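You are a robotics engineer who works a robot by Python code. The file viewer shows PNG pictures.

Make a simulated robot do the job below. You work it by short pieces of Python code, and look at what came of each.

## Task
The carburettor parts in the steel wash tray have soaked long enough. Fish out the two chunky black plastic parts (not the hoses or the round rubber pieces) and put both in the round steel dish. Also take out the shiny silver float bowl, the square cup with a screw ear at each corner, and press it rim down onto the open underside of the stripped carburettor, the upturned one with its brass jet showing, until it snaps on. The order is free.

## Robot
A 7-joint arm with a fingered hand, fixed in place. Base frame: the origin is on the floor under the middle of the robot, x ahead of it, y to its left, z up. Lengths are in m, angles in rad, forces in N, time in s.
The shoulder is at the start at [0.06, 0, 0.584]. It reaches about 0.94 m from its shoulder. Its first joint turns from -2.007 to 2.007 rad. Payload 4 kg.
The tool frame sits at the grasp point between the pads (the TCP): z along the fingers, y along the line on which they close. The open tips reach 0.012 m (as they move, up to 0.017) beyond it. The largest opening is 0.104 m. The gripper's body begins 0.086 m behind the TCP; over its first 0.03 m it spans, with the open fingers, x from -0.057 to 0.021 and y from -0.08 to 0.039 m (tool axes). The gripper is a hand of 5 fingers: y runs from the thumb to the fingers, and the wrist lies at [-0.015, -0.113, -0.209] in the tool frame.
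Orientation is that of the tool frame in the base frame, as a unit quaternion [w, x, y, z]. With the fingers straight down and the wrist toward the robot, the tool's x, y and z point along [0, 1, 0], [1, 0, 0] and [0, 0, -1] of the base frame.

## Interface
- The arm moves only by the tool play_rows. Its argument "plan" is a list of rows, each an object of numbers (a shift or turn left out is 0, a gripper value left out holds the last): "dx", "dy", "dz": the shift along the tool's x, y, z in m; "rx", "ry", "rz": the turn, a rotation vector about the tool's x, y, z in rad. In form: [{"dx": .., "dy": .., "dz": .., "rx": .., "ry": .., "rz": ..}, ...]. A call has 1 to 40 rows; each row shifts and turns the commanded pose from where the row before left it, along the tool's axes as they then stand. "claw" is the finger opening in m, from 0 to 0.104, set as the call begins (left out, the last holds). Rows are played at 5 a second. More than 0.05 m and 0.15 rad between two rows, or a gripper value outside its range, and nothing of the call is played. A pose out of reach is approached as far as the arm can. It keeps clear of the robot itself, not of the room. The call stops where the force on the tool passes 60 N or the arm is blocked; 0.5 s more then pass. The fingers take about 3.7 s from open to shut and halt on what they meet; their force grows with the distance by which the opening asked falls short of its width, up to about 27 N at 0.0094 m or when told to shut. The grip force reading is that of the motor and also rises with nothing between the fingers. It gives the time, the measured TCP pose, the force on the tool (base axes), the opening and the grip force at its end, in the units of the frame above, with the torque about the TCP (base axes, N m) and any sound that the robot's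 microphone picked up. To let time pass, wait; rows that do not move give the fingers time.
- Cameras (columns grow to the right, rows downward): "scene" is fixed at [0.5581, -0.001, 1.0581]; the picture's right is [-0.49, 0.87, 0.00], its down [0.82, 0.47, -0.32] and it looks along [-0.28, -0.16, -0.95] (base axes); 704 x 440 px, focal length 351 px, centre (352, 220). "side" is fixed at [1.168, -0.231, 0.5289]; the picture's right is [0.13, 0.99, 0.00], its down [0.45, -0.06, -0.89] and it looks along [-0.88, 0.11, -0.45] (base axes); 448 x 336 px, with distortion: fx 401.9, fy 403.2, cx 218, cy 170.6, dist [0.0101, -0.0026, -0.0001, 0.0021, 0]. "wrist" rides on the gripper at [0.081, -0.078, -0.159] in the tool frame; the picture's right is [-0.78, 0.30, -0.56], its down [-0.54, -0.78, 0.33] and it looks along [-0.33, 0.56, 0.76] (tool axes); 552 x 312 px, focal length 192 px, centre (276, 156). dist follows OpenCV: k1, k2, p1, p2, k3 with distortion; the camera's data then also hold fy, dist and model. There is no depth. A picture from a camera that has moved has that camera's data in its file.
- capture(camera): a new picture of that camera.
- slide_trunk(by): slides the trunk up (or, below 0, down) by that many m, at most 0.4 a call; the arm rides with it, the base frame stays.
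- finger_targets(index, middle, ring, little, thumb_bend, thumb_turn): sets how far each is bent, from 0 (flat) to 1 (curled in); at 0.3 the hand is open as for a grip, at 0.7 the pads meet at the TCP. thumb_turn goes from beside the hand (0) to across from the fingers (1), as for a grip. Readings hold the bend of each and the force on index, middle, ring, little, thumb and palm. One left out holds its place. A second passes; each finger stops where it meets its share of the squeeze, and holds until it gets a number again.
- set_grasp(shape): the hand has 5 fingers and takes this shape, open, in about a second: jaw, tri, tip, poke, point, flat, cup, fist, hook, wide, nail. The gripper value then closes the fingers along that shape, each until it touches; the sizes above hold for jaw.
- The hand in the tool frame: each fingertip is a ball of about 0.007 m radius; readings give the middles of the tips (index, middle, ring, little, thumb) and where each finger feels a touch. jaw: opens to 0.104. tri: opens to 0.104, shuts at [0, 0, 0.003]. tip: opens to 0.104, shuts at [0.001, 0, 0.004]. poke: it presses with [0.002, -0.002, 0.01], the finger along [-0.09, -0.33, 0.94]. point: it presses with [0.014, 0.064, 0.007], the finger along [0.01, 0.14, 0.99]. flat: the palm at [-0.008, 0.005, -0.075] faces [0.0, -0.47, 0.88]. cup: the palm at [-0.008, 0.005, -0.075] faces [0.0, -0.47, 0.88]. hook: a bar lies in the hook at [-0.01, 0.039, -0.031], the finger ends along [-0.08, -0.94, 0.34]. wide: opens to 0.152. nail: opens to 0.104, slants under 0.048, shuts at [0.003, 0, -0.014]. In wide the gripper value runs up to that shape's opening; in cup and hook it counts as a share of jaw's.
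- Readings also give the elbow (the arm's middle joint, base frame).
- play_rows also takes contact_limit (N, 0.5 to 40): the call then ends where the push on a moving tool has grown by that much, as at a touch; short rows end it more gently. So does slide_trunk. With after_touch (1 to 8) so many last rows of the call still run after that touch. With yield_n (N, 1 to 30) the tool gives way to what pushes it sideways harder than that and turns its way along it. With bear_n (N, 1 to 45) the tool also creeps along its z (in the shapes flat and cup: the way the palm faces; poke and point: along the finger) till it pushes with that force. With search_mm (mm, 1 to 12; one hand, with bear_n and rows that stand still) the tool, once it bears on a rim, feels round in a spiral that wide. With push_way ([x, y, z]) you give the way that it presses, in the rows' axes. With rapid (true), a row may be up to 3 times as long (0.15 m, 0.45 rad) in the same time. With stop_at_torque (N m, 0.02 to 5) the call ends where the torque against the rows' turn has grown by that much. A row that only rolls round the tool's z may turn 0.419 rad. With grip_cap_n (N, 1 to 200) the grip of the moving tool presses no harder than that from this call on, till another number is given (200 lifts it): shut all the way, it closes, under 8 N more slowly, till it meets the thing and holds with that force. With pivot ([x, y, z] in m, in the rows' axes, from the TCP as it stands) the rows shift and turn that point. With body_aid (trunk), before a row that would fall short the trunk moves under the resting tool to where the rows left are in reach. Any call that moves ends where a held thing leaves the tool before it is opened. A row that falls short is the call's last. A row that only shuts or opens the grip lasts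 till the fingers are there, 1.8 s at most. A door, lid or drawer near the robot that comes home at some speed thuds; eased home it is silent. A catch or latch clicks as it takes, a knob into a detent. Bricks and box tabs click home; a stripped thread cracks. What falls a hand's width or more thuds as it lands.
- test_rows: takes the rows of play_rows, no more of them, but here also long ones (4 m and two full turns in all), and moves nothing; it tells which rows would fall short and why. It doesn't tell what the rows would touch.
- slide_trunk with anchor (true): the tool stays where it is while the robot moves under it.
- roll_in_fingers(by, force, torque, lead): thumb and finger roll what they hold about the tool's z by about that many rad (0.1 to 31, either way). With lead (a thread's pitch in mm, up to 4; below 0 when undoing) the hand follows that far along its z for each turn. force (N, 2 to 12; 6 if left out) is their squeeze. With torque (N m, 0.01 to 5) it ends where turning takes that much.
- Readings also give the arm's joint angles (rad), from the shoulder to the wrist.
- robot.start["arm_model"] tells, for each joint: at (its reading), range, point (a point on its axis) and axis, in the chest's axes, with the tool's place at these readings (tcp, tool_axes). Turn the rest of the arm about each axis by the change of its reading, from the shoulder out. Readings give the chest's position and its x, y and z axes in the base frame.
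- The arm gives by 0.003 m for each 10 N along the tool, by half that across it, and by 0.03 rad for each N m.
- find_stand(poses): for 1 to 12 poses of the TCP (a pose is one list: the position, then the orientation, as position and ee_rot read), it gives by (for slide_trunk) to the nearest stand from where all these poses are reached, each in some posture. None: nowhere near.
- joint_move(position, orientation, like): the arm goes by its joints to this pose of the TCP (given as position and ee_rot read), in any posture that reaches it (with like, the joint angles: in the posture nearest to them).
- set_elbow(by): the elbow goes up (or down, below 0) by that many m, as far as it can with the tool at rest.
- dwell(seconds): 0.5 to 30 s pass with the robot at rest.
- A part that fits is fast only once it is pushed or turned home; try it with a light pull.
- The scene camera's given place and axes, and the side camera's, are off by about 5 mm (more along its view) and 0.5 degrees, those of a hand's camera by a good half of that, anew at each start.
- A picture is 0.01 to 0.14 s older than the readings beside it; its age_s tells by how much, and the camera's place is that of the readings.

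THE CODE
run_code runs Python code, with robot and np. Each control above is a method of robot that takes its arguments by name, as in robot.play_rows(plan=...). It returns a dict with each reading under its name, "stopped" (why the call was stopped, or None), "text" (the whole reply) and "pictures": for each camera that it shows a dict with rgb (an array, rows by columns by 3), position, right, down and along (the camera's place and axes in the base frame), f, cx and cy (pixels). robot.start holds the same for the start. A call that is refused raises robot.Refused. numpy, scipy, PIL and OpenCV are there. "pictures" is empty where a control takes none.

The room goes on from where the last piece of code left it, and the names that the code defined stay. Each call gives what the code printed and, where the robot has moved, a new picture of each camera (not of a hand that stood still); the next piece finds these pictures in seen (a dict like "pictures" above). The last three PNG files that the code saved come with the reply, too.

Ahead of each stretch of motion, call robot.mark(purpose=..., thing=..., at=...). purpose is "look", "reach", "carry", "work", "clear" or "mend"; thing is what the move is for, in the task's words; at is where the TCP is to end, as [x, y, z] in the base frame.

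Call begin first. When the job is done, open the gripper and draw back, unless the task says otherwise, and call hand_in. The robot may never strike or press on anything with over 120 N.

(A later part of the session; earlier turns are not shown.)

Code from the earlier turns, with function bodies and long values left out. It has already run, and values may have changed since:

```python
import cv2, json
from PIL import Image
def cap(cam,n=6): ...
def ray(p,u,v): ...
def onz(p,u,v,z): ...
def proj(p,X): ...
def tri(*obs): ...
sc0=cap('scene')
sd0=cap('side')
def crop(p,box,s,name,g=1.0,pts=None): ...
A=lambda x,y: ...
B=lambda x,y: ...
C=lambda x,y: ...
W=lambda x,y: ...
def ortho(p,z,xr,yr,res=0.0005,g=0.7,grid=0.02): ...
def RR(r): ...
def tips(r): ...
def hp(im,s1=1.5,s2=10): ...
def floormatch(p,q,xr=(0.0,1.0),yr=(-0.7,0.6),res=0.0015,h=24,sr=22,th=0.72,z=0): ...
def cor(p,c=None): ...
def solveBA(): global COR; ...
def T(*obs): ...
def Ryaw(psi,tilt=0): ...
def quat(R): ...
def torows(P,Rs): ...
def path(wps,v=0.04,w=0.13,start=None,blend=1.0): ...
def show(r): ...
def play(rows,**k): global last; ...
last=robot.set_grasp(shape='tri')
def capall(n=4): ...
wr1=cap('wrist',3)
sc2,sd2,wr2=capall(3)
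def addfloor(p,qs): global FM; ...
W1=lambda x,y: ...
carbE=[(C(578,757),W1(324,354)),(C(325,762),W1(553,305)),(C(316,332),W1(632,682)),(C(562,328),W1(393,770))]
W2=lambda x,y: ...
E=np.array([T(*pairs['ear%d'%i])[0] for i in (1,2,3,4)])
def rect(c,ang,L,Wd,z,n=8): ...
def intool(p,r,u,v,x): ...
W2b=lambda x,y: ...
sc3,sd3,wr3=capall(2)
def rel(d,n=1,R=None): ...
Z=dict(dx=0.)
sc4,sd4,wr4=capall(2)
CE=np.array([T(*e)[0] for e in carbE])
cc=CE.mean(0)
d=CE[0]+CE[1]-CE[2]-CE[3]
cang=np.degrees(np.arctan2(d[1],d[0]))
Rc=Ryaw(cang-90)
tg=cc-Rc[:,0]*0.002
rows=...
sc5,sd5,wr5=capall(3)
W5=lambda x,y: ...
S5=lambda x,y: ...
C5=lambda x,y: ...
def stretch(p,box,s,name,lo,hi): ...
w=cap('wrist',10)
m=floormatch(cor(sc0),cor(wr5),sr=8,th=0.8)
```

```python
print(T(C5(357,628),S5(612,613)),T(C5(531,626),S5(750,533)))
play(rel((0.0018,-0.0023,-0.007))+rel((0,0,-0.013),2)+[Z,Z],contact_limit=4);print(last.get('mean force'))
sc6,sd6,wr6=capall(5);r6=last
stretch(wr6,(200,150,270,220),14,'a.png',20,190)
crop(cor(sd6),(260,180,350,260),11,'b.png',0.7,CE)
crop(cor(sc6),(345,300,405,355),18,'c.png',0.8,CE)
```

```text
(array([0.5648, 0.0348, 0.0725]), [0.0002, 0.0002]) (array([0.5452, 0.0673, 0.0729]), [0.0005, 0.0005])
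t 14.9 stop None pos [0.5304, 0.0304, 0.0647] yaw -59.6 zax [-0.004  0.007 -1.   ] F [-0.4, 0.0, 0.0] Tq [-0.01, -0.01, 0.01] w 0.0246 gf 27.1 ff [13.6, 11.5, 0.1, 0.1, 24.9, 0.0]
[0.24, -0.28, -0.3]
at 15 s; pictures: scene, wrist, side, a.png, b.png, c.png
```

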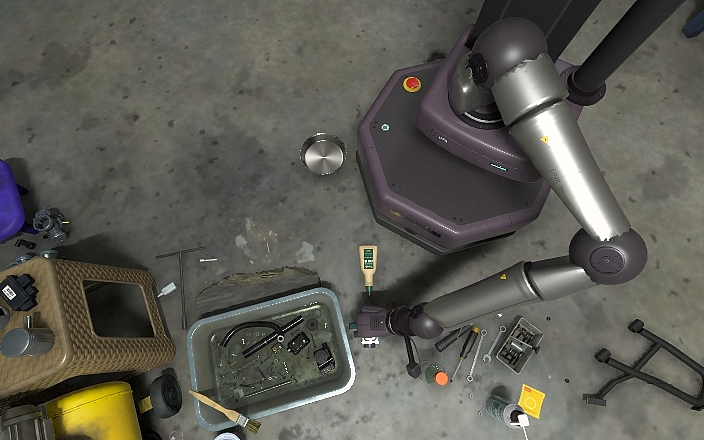

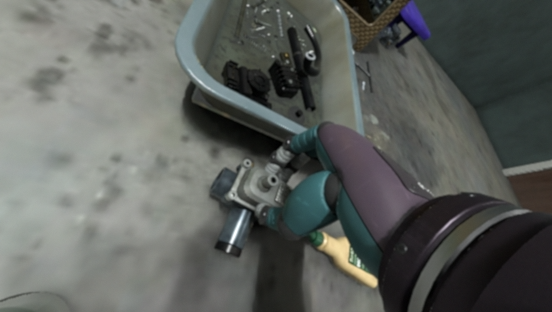

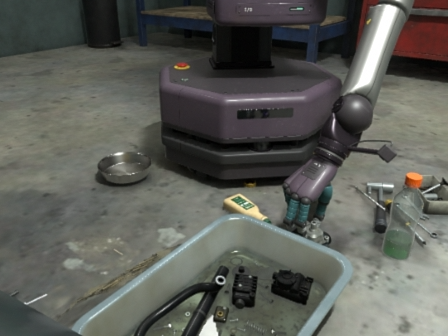

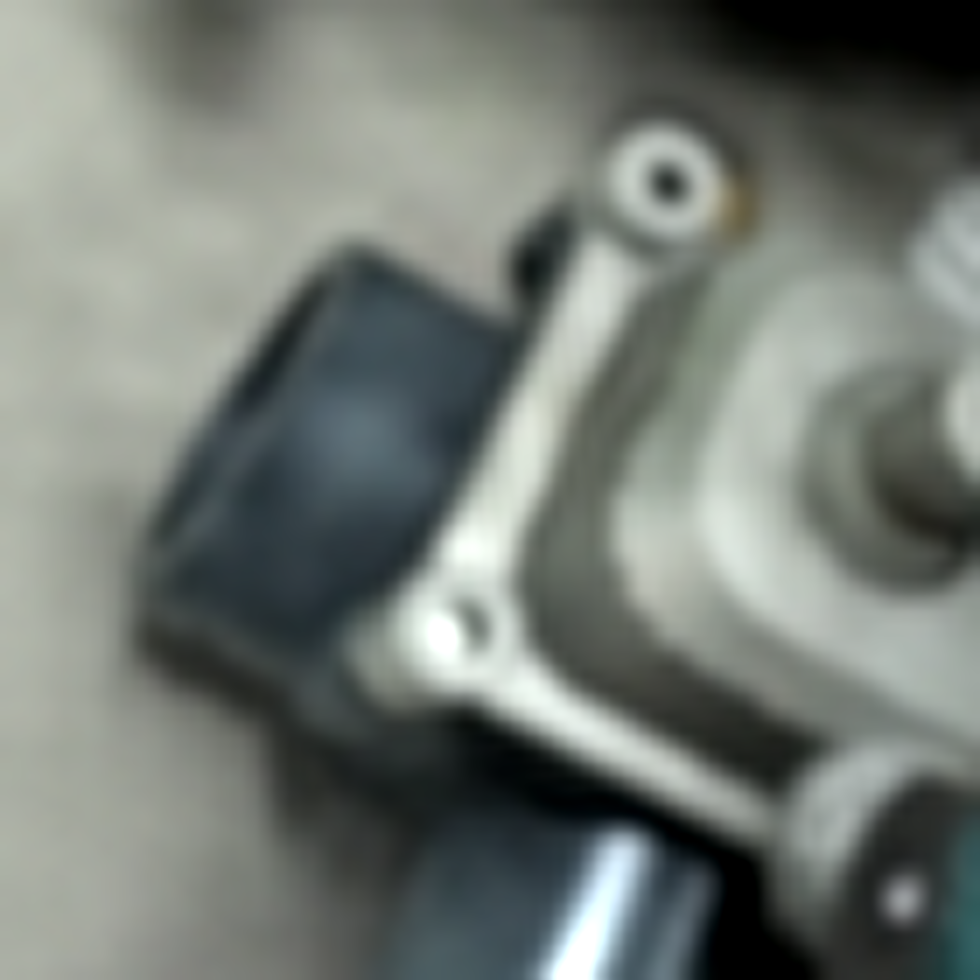

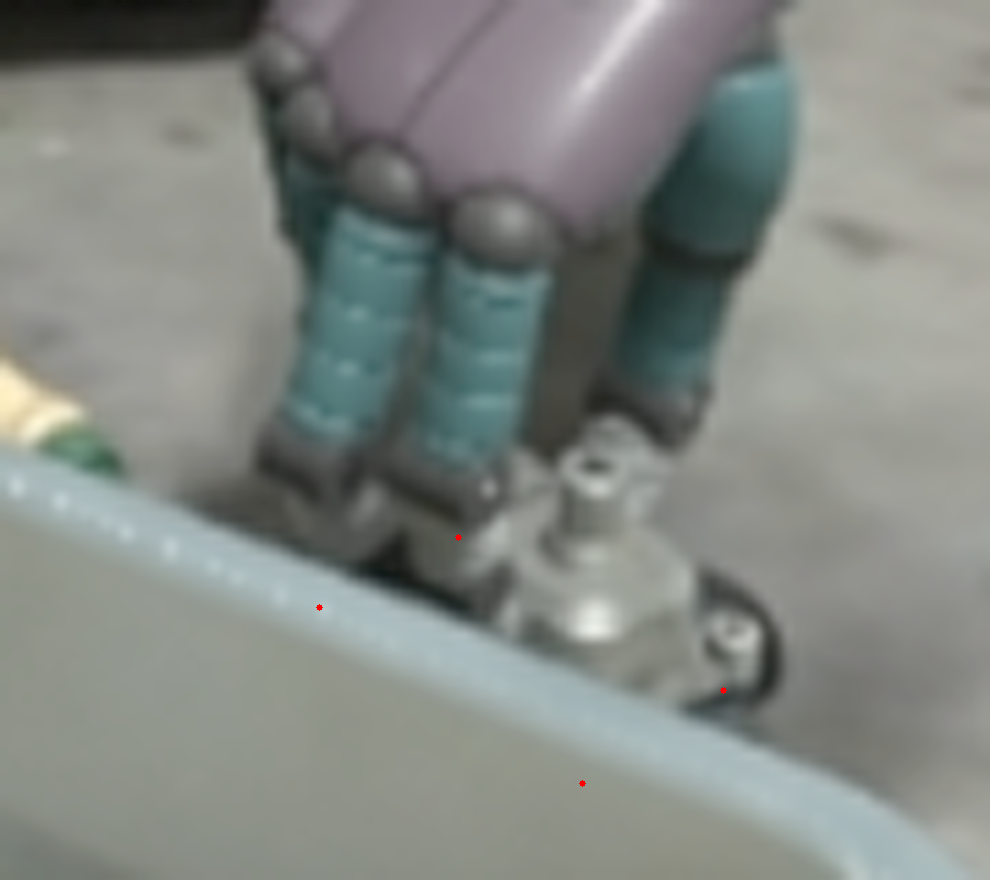

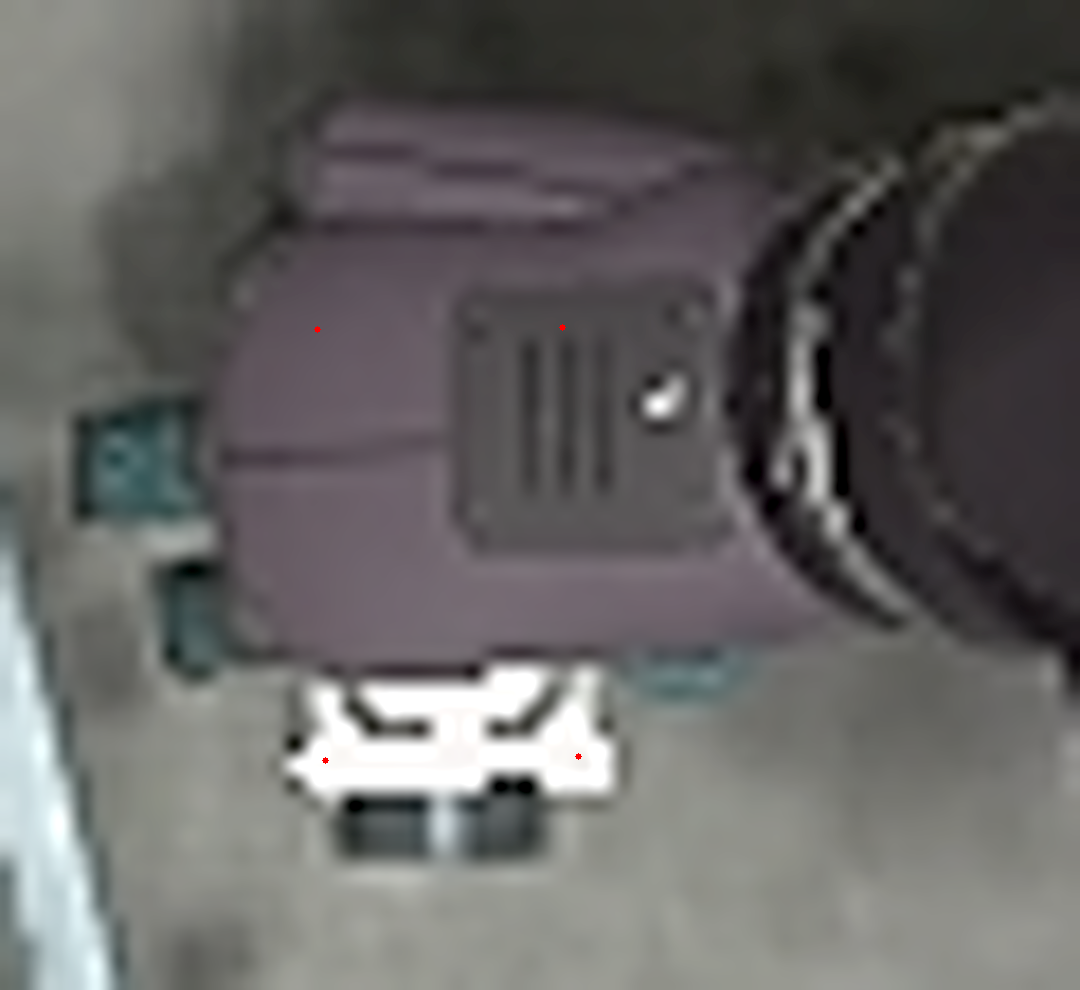

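```python
robot.mark(purpose='work',thing='float bowl',at=[0.5304,0.030,0.056])
play(rel((0.0,-0.0004,-0.003))+rel((0,0,-0.012),6),contact_limit=5);print(last['text'])
sc7,sd7,wr7=capall(3);r7=last
stretch(wr7,(200,150,270,220),14,'a.png',20,190)
crop(cor(sd7),(260,180,350,260),11,'b.png',0.7,CE)
crop(cor(sc7),(345,300,405,355),18,'c.png',0.8,CE)
```

```text
t 16.4 stop stopped in row 5: the force on the tool changed by as much as was asked; the commanded pose now lies on the row's line, as far along as the tool got pos [0.53, 0.0299, 0.0603] yaw -59.6 zax [-0.004  0.007 -1.   ] F [0.1, -0.4, 1.4] Tq [-0.02, 0.0, -0.01] w 0.0251 gf 28.0 ff [14.1, 12.0, 0.0, 0.0, 26.0, 0.0]
time: 16.4
position: [0.53, 0.0299, 0.0603]
ee_rot: [-0.004, 0.965, 0.262, -0.001]
contact_force: [0.1, -0.4, 1.4]
torque: [-0.02, 0.0, -0.01]
width: 0.0251
grasp_force: 28.0
shape: tri
bend: [0.6, 0.6, 1.0, 1.0, 0.58, 1.0]
finger forces: [14.1, 12.0, 0.0, 0.0, 26.0, 0.0]
fingertips: [[0.0091, 0.0192, 0.004], [-0.0083, 0.0206, 0.0029], [-0.0252, -0.0042, -0.0652], [-0.0368, -0.0062, -0.0705], [0.001, -0.0222, 0.0027]]
touch: [[0.0091, 0.016, 0.0047], [-0.009, 0.0165, 0.0036], -, -, [0.0009, -0.0188, 0.0026]]
joint angles: [-0.941, 1.782, -0.82, 1.456, 0.937, 0.3, 1.096]
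elbow: [0.2606, 0.276, 0.5122]
joints allow a turn about the tool's z of: [0.0, -6.283]
trunk travel left (down, up): [-0.164, 0.826]
chest position: [0.0011, 0.0006, 0.5849]
chest axes: [[1.0, 0.0, -0.0014], [0.0, 1.0, -0.0016], [0.0014, 0.0016, 1.0]]
heard: snap
stopped in row 5: the force on the tool changed by as much as was asked; the commanded pose now lies on the row's line, as far along as the tool got
at 16 s; pictures: scene, wrist, side, a.png, b.png, c.png
```

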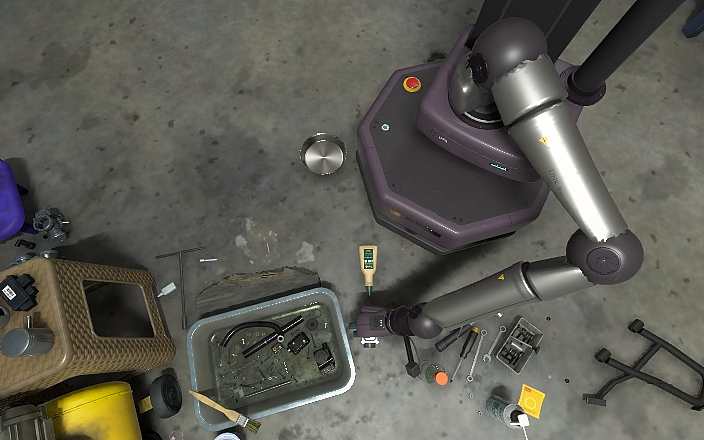

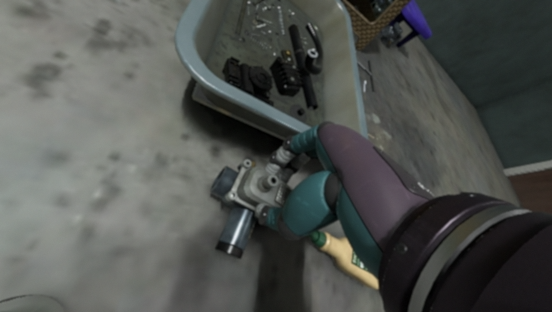

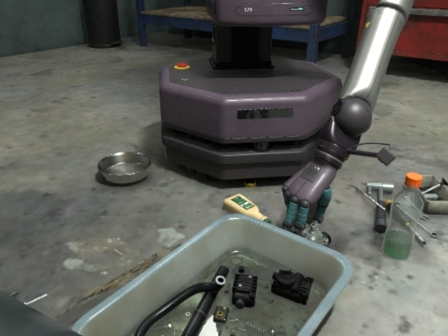

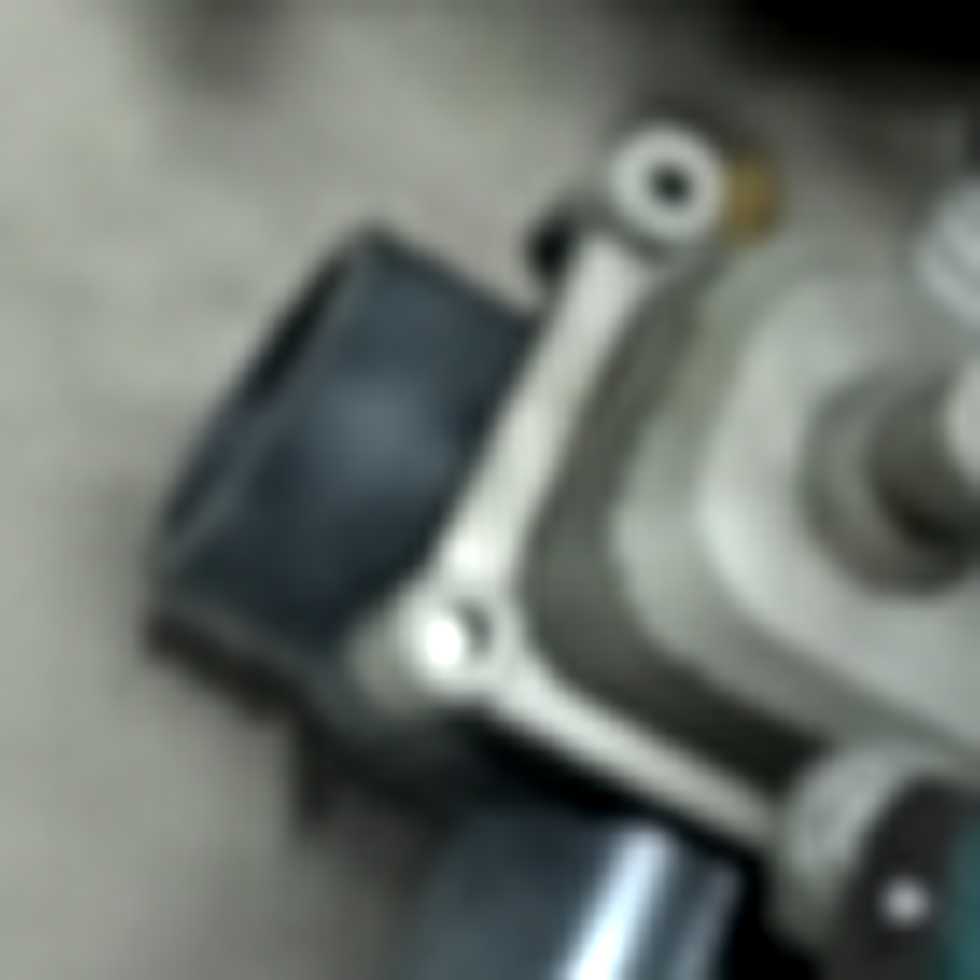

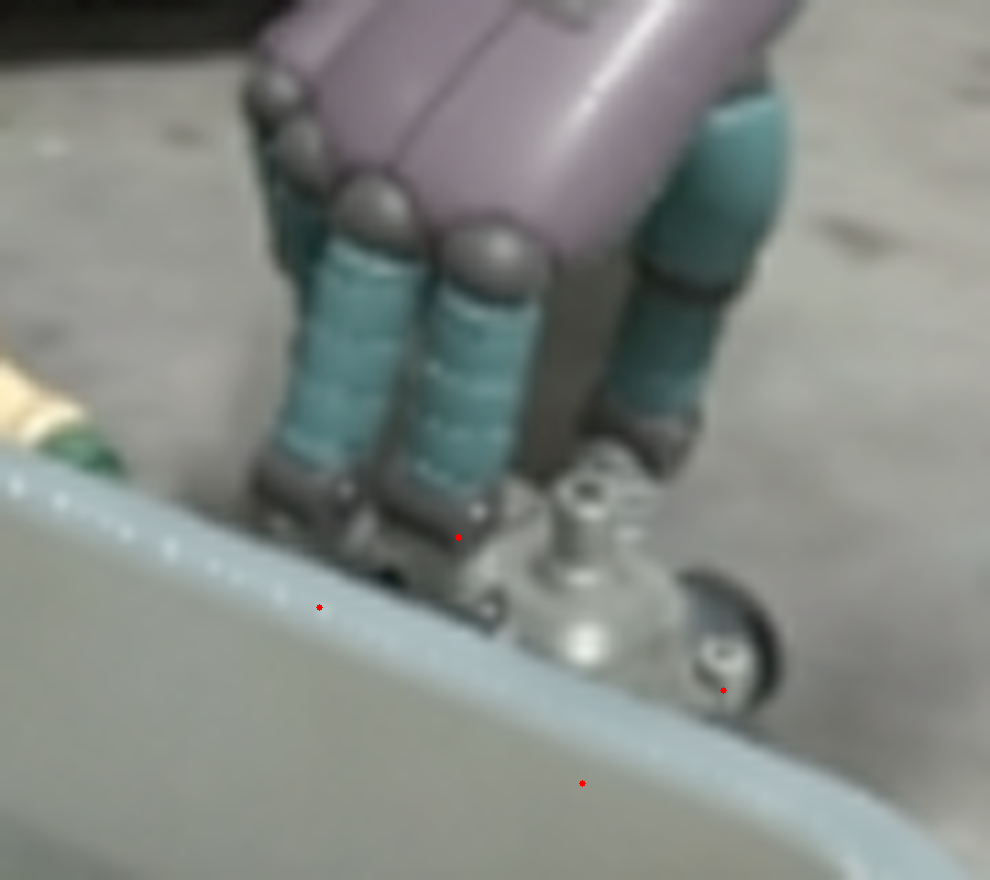

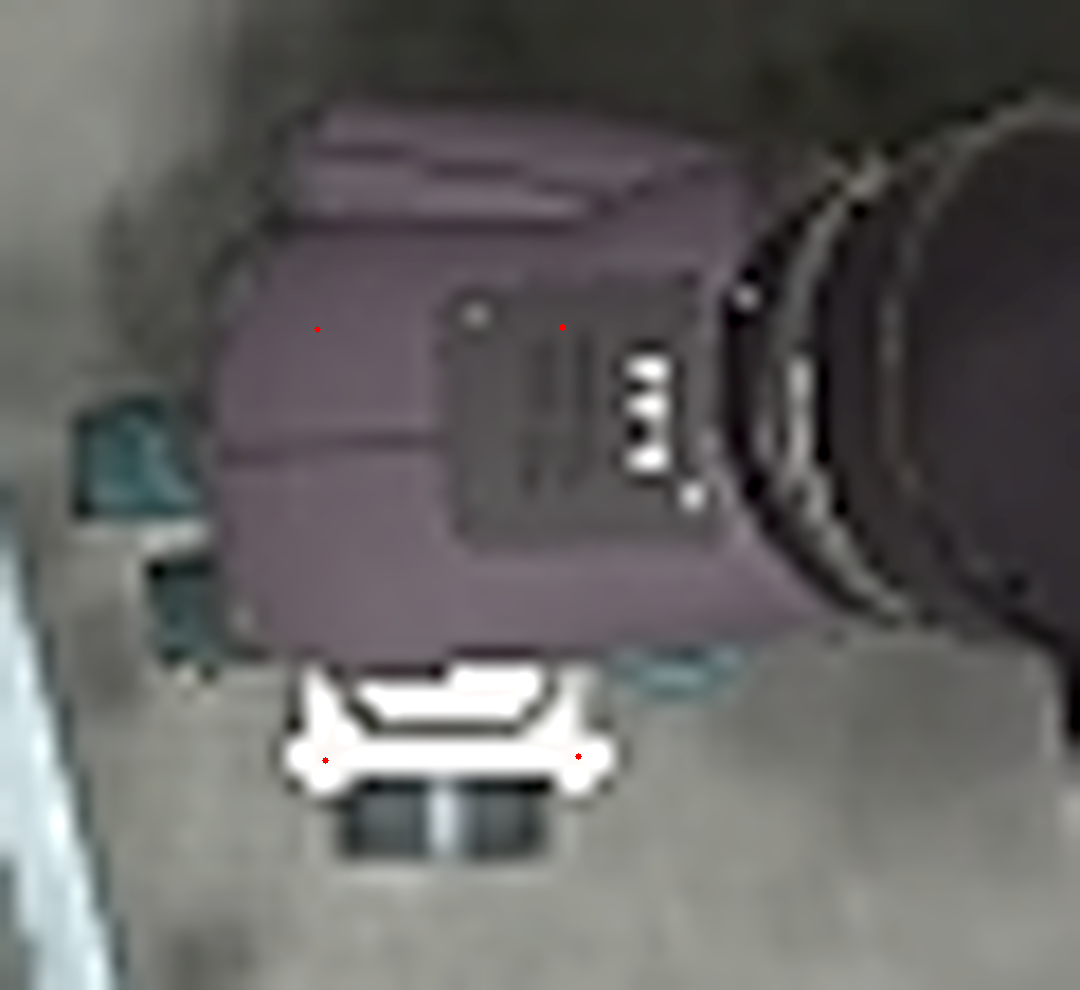

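```python
play(rel((0,0,-0.007),4),contact_limit=12);print([l for l in last['text'].split('\n') if 'heard' in l])
robot.mark(purpose='work',thing='float bowl',at=[0.53,0.030,0.065])
play(rel((0,0,0.0655-last['position'][2]),3)+[Z]*3);print(last.get('mean force'),[l for l in last['text'].split('\n') if 'heard' in l])
sc8,sd8,wr8=capall(3);r8=last
Image.fromarray(np.hstack([cv2.resize(p['rgb'][150:265,195:290],None,fx=7,fy=7,interpolation=cv2.INTER_CUBIC) for p in (wr7,wr8)])).save('a.png')
Image.fromarray(np.hstack([cv2.resize(p['rgb'][205:260,290:345],None,fx=11,fy=11,interpolation=cv2.INTER_CUBIC) for p in (sd7,sd8)])).save('b.png')
```

```text
t 18.0 stop stopped in row 4: the force on the tool changed by as much as was asked; the commanded pose now lies on the row's line, as far along as the tool got pos [0.5305, 0.03, 0.06] yaw -59.7 zax [-0.003  0.003 -1.   ] F [0.1, -0.8, 0.2] Tq [0.0, -0.01, -0.05] w 0.0258 gf 27.2 ff [14.2, 12.3, 0.0, 0.0, 25.9, 0.0]
[]
t 19.3 stop None pos [0.5301, 0.0309, 0.0619] yaw -59.6 zax [-0.005  0.003 -1.   ] F [0.1, -0.3, -3.9] Tq [-0.02, -0.02, 0.01] w 0.0255 gf 27.2 ff [13.5, 11.7, 0.1, 0.0, 25.3, 0.1]
[-0.26, 0.06, -3.47] []
at 19 s; pictures: scene, wrist, side, a.png, b.png
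```

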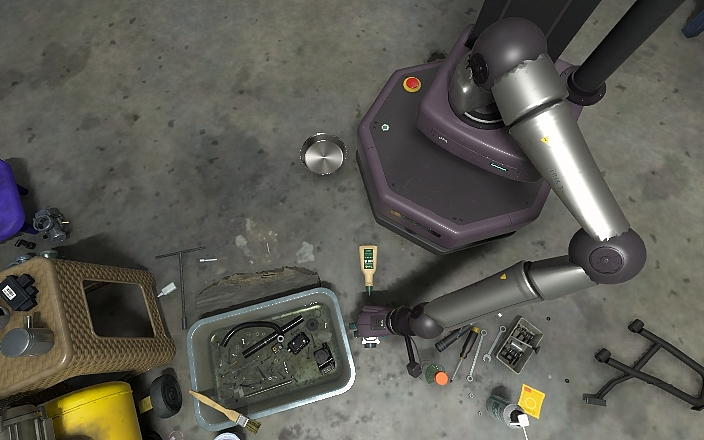

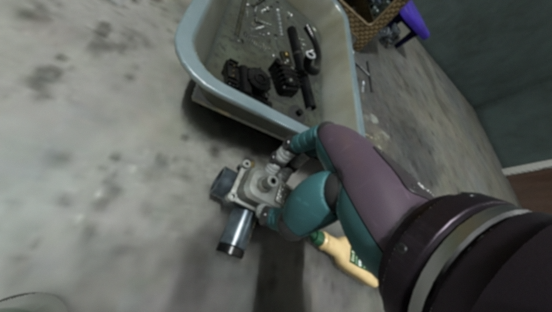

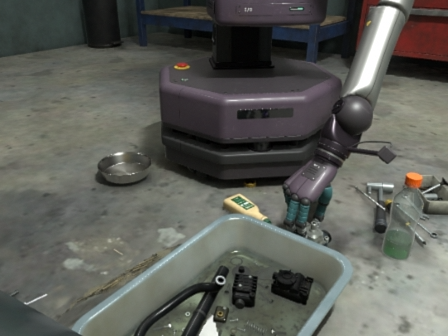

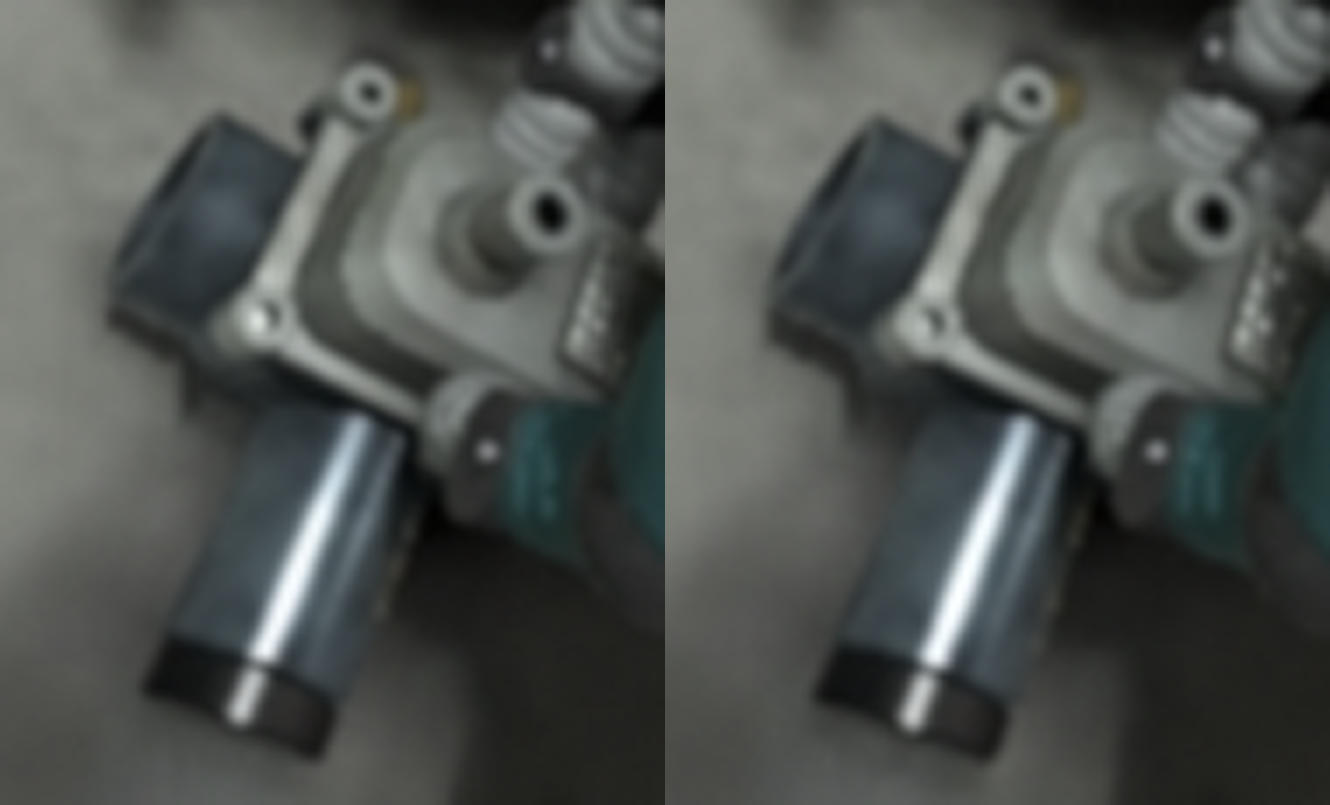

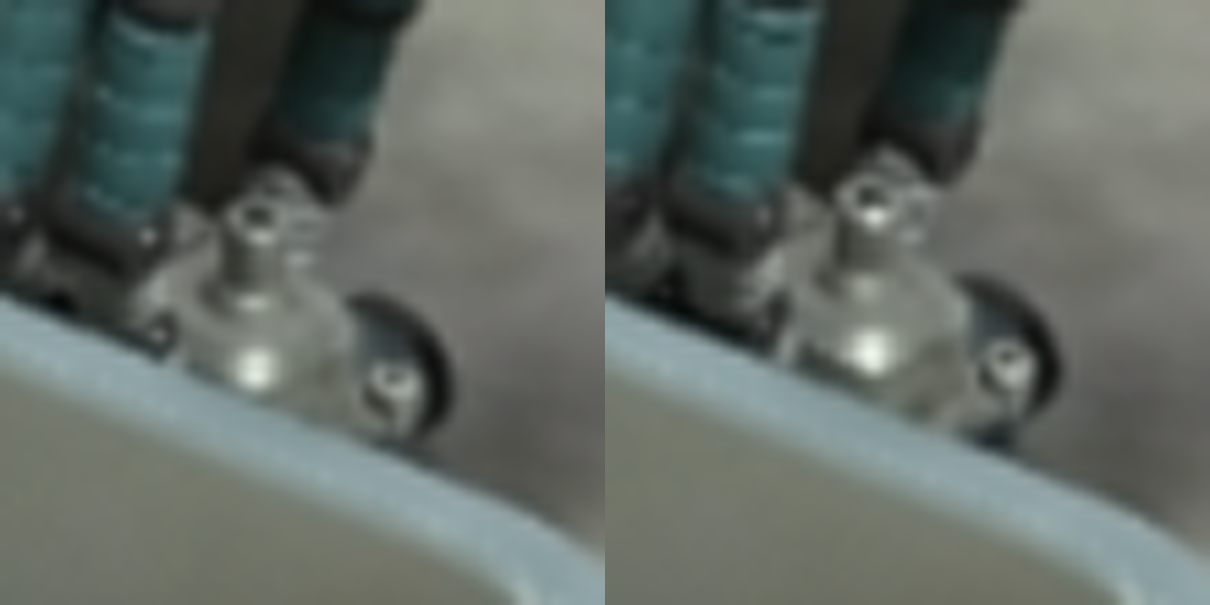

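```python
robot.mark(purpose='clear',thing='float bowl',at=[0.53,0.030,0.06])
play(rel((0,0,-0.0055),3)+[Z])
play([Z]*4,claw=0.052)
sc9,sd9,wr9=capall(3)
Image.fromarray(ortho(cor(sc9),0.045,(0.56,0.74),(-0.2,0.04),0.0002,g=.55,grid=0.01)).save('a.png')
Bc=np.array([0.6575,-0.0365]);Bang=57.5;Ac=np.array([0.656,-0.1175]);Aang=-16
pts=np.r_[rect(Bc,Bang,0.056,0.038,0.027),rect(Bc,Bang,0.056,0.038,0.047),rect(Ac,Aang,0.05,0.034,0.027),rect(Ac,Aang,0.05,0.034,0.05)]
crop(cor(sd9),(220,255,325,320),11,'b.png',0.45,pts)
crop(cor(wr3),(165,170,335,300),7,'c.png',0.45,pts)
```

```text
t 20.3 stop None pos [0.53, 0.0301, 0.0598] yaw -59.6 zax [-0.002  0.001 -1.   ] F [-1.5, 0.2, 1.2] Tq [0.01, 0.03, 0.03] w 0.025 gf 27.2 ff [14.1, 11.1, 0.0, 0.0, 25.9, 0.0]
t 22.1 stop None pos [0.5299, 0.0302, 0.0581] yaw -59.6 zax [-0.005  0.003 -1.   ] F [0.0, 0.4, -0.1] Tq [0.02, -0.01, 0.0] w 0.0531 gf 0.1 ff [0.0, 0.1, 0.1, 0.0, 0.0, 0.0]
at 22 s; pictures: scene, wrist, side, a.png, b.png, c.png
```

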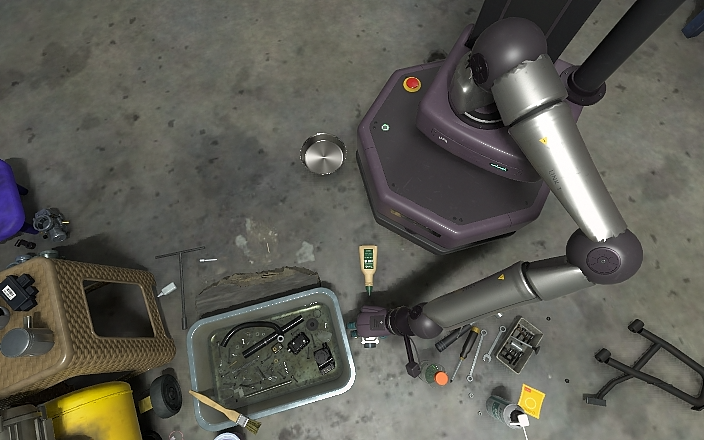

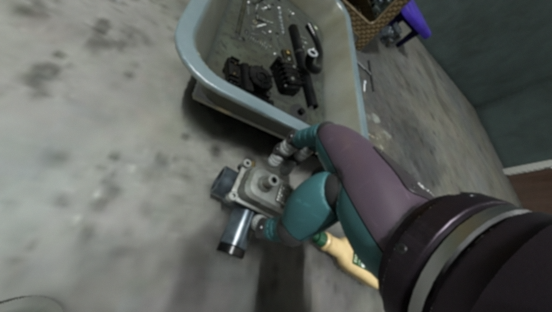

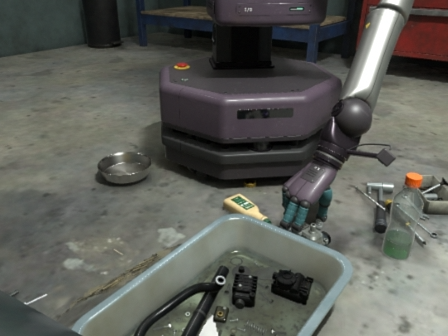

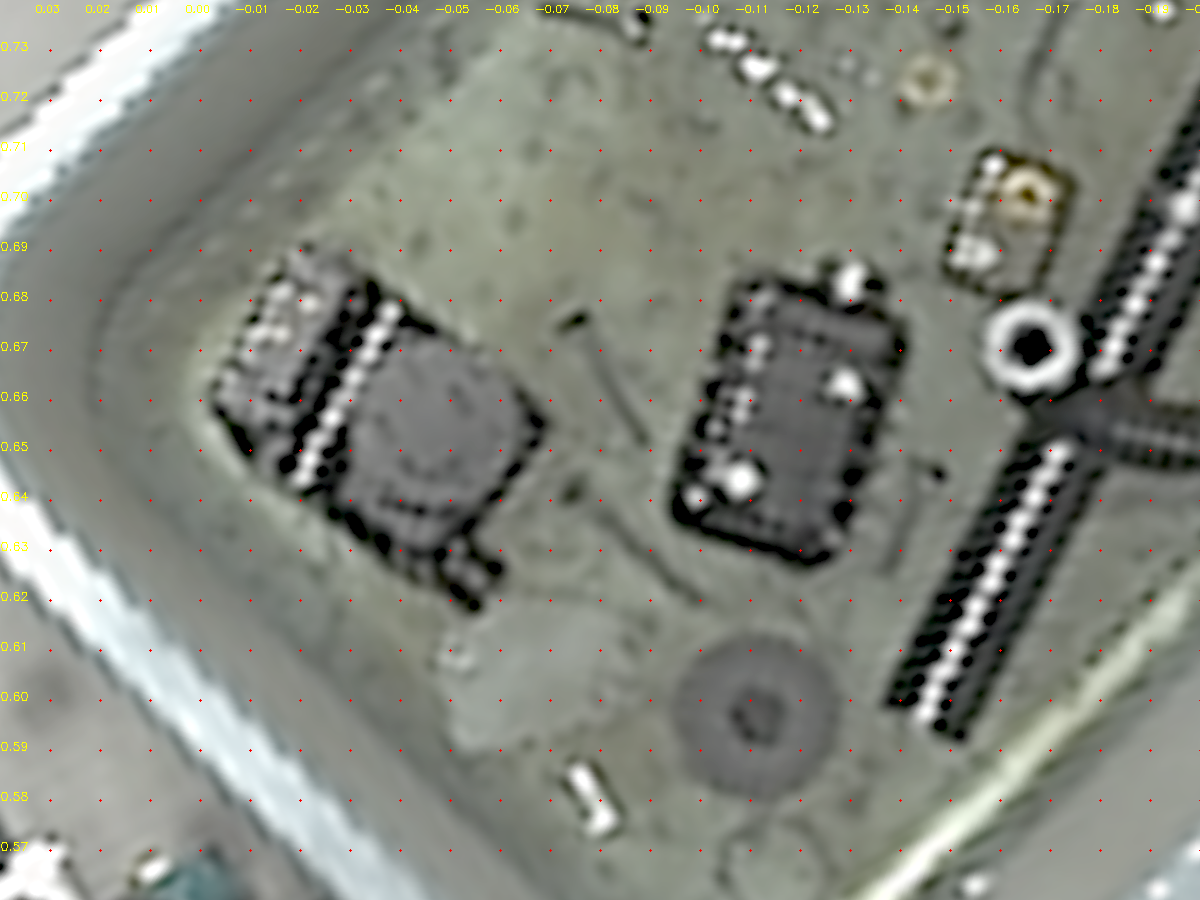

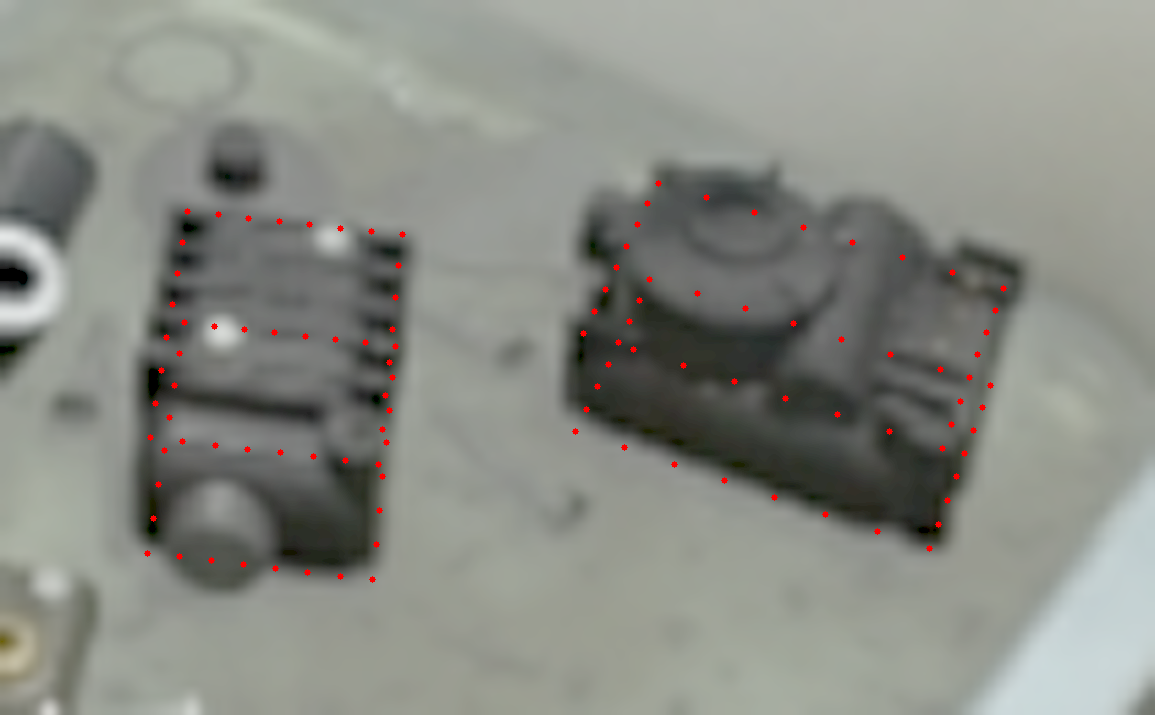

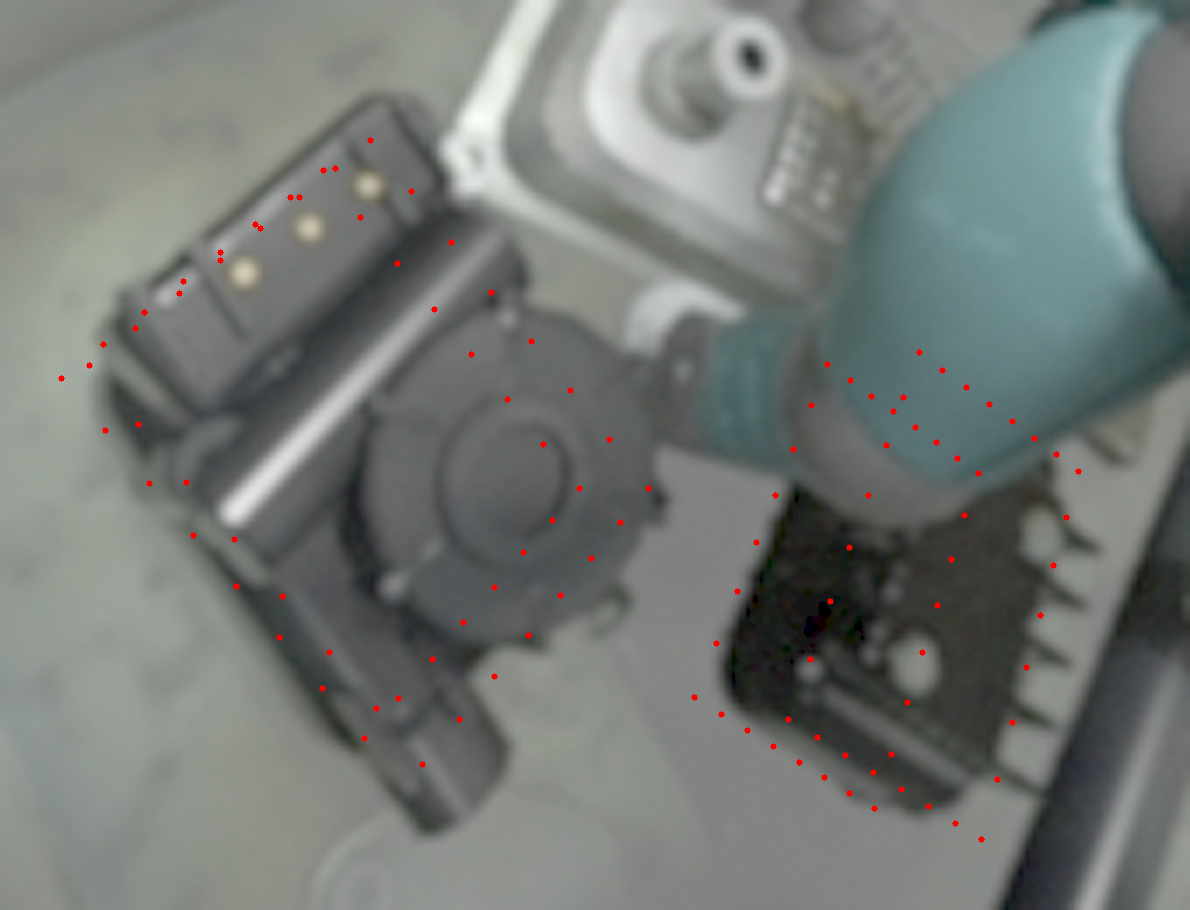

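```python
r9=last
R=RR(r9);g=np.array([np.array(r9['position'])+R@np.array([0.002,y,z]) for y in (-0.03,-0.04,-0.05,-0.06,-0.07) for z in (0,-0.02,-0.04,-0.06)])
crop(cor(sd9),(275,165,350,250),11,'a.png',0.6,g)
o=[ortho(cor(p),0.086,(0.54,0.74),(-0.1,0.07),0.0003,g=.7,grid=0.01) for p in (sc0,wr2)]
Image.fromarray(np.hstack(o)).save('b.png')
```

```text
at 22 s; pictures: a.png, b.png
```

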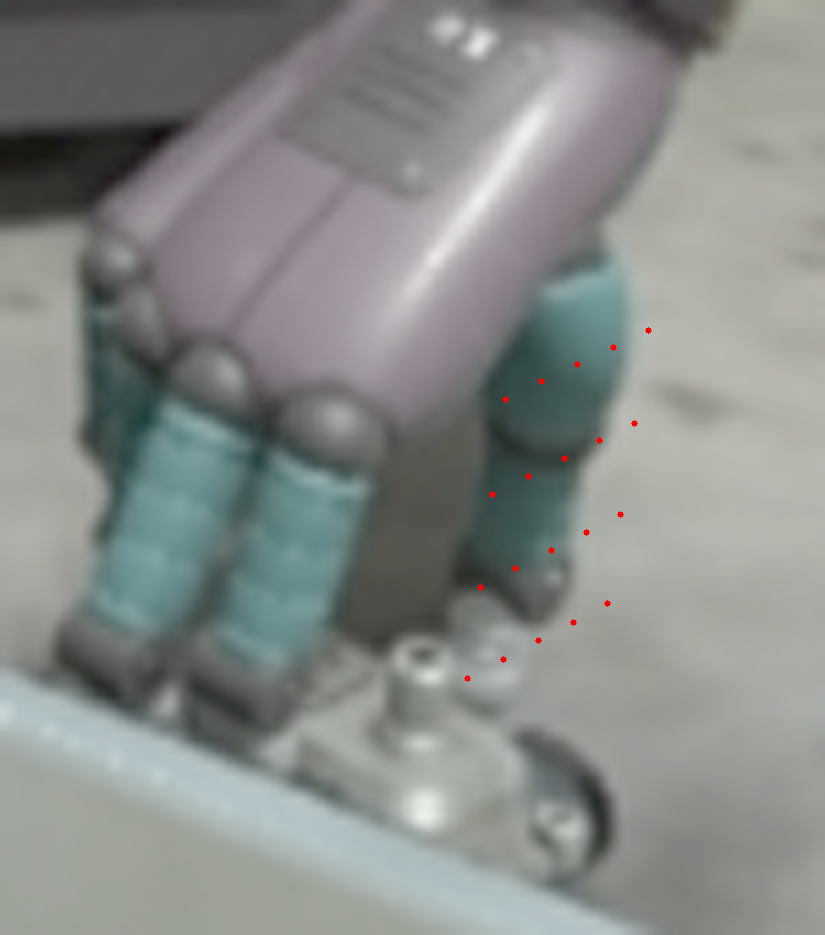

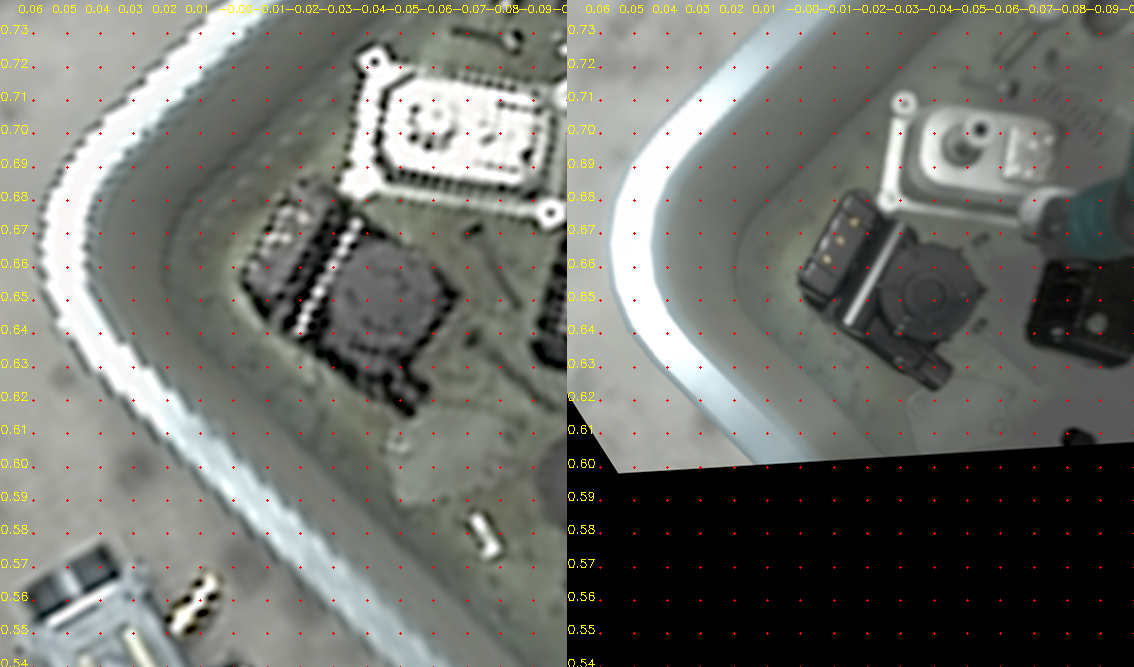

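```python
D=np.array([0.134,-0.359])
Image.fromarray(np.hstack([ortho(cor(p),z,(0.03,0.24),(-0.46,-0.26),0.0005,grid=.02) for p,z in ((sc0,0.04),(sd0,0.04),(sc0,0.002))])).save('c.png')
pre=[((0.53,0.03,0.15),None),((0.655,-0.04,0.16),Ryaw(-35,7))]
for psi in (90,70,50,30,10,-10,-20,-30,-90,-105,-120,-135,-150):
    o=[]
    for off in ((0,0),(0.028,0),(0,-0.028),(-0.022,0)):
        p=D+off
        t=robot.test_rows(plan=path(pre+[((0.36,-0.38,0.16),Ryaw((psi-35)/2,7)),((*p,0.10),Ryaw(psi,7)),((*p,0.02),None)],v=.08,w=.4))['text']
        o.append('ok' if t.startswith('every') else t[17:95])
    print(psi,o)
for psi,tl in ((74,0),(74,8),(74,15),(-106,0)):
    print(psi,tl,robot.test_rows(plan=path(pre+[((0.655,-0.118,0.16),Ryaw(psi,tl)),((0.652,-0.117,0.045),None)],v=.06,w=.3))['text'][:200])
```

```text
90 ['ok', 'ok', 'ok', 'ok']
70 ['ok', 'ok', 'ok', 'ok']
50 ['ok', 'ok', 'ok', 'ok']
30 ['ok', 'ok', 'ok', 'ok']
10 ['ok', 'ok', 'ok', 'ok']
-10 ['ok', 'ok', 'ok', 'ok']
-20 ['ok', 'ok', 'ok', 'ok']
-30 ['ok', 'ok', 'ok', 'ok']
-90 [" row 13, 14 (row 13: the arm would meet the robot's body; short by 0.02 m and ", " row 13, 14 (row 13: the arm would meet the robot's body; short by 0.004 m and", 'ok', " row 13, 14 (row 13: the arm would meet the robot's body; short by 0.032 m and"]
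-105 [" row 13, 14 (row 13: the arm would meet the robot's body; short by 0.009 m and", 'ok', 'ok', " row 13, 14 (row 13: the arm would meet the robot's body; short by 0.024 m and"]
-120 ['ok', 'ok', 'ok', " row 13, 14 (row 13: the arm would meet the robot's body; short by 0.004 m and"]
-135 ['ok', 'ok', 'ok', 'ok']
-150 ['ok', 'ok', 'ok', 'ok']
74 0 would fall short: row 14 (row 14: the arm would meet the robot's body; short by 0.006 m and 0.0 rad; the last pose is in reach with the trunk moved by -0.15 m; with body_aid the robot looks for a plac
74 8 every row is in reach
fingertips at the last pose, as now bent (base frame): [[0.653, -0.084, 0.036], [0.67, -0.088, 0.037], [0.677, -0.123, 0.1], [0.688, -0.127, 0.107], [0.643, -0.15, 0.047]]
74 15 every row is in reach
fingertips at the last pose, as now bent (base frame): [[0.653, -0.085, 0.032], [0.67, -0.09, 0.032], [0.679, -0.117, 0.1], [0.69, -0.12, 0.107], [0.643, -0.149, 0.051]]
-106 0 every row is in reach
fingertips at the last pose, as now bent (base frame): [[0.652, -0.151, 0.041], [0.635, -0.146, 0.041], [0.63, -0.104, 0.1], [0.619, -0.099, 0.107], [0.662, -0.084, 0.042]]
at 22 s; pictures: scene, wrist, side, c.png
```

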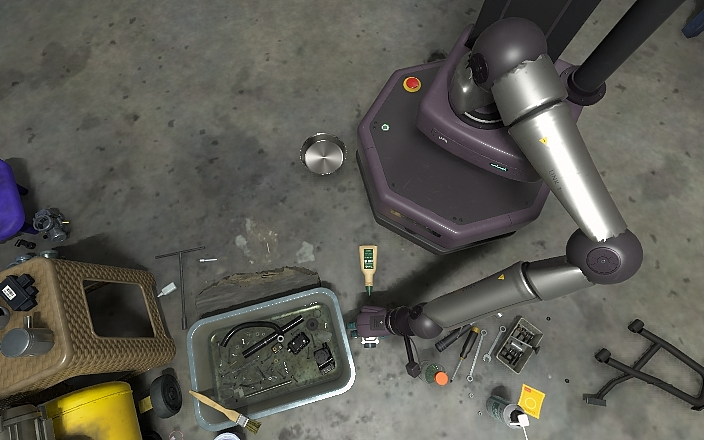

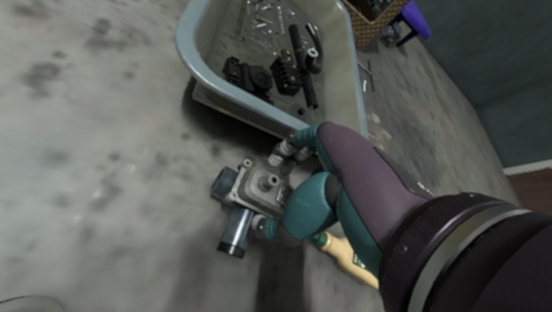

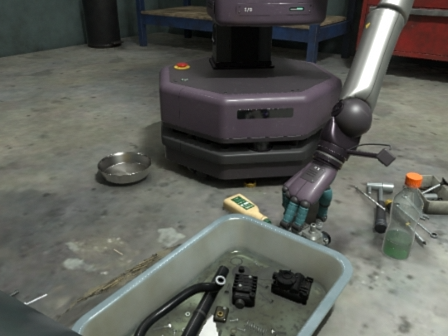

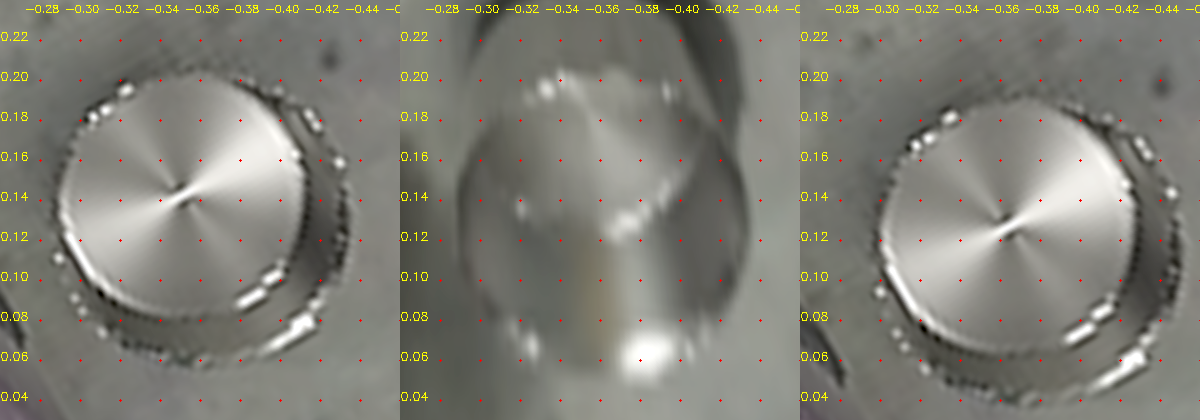

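```python
robot.mark(purpose='reach',thing='black plastic part (larger)',at=[0.656,-0.0376,0.0435])
RB=Ryaw(-35,7)
play(path([((0.5299,0.0302,0.145),None),((0.645,-0.032,0.145),RB),((0.656,-0.0376,0.088),None)],v=0.03),claw=0.05)
sc10,sd10,wr10=capall(2)
Bc=np.array([0.657,-0.036]);Bang=55
pts=np.r_[rect(Bc,Bang,0.056,0.037,0.047),tips(last)[[0,1,4]]-[0,0,0.0445]]
crop(cor(wr10),(170,130,330,280),6,'a.png',0.5,pts)
crop(cor(sd10),(235,200,345,320),8,'b.png',0.5,pts)
Image.fromarray(ortho(cor(wr10),0.056,(0.6,0.72),(-0.1,0.02),0.0002,g=.55,grid=0.01)).save('c.png')
print(tips(last).round(4))
```

```text
t 24.8 stop None pos [0.657, -0.0364, 0.0895] yaw -34.9 zax [-0.099  0.074 -0.992] F [0.2, -0.8, -0.2] Tq [-0.03, 0.0, 0.02] w 0.0493 gf 0.1 ff [0.1, 0.0, 0.0, 0.0, 0.1, 0.0]
[[ 0.688  -0.0474  0.0817]
 [ 0.6768 -0.0614  0.0815]
 [ 0.6429 -0.0567  0.1449]
 [ 0.6366 -0.0663  0.1521]
 [ 0.6301 -0.0177  0.0902]]
at 25 s; pictures: scene, wrist, side, a.png, b.png, c.png
```

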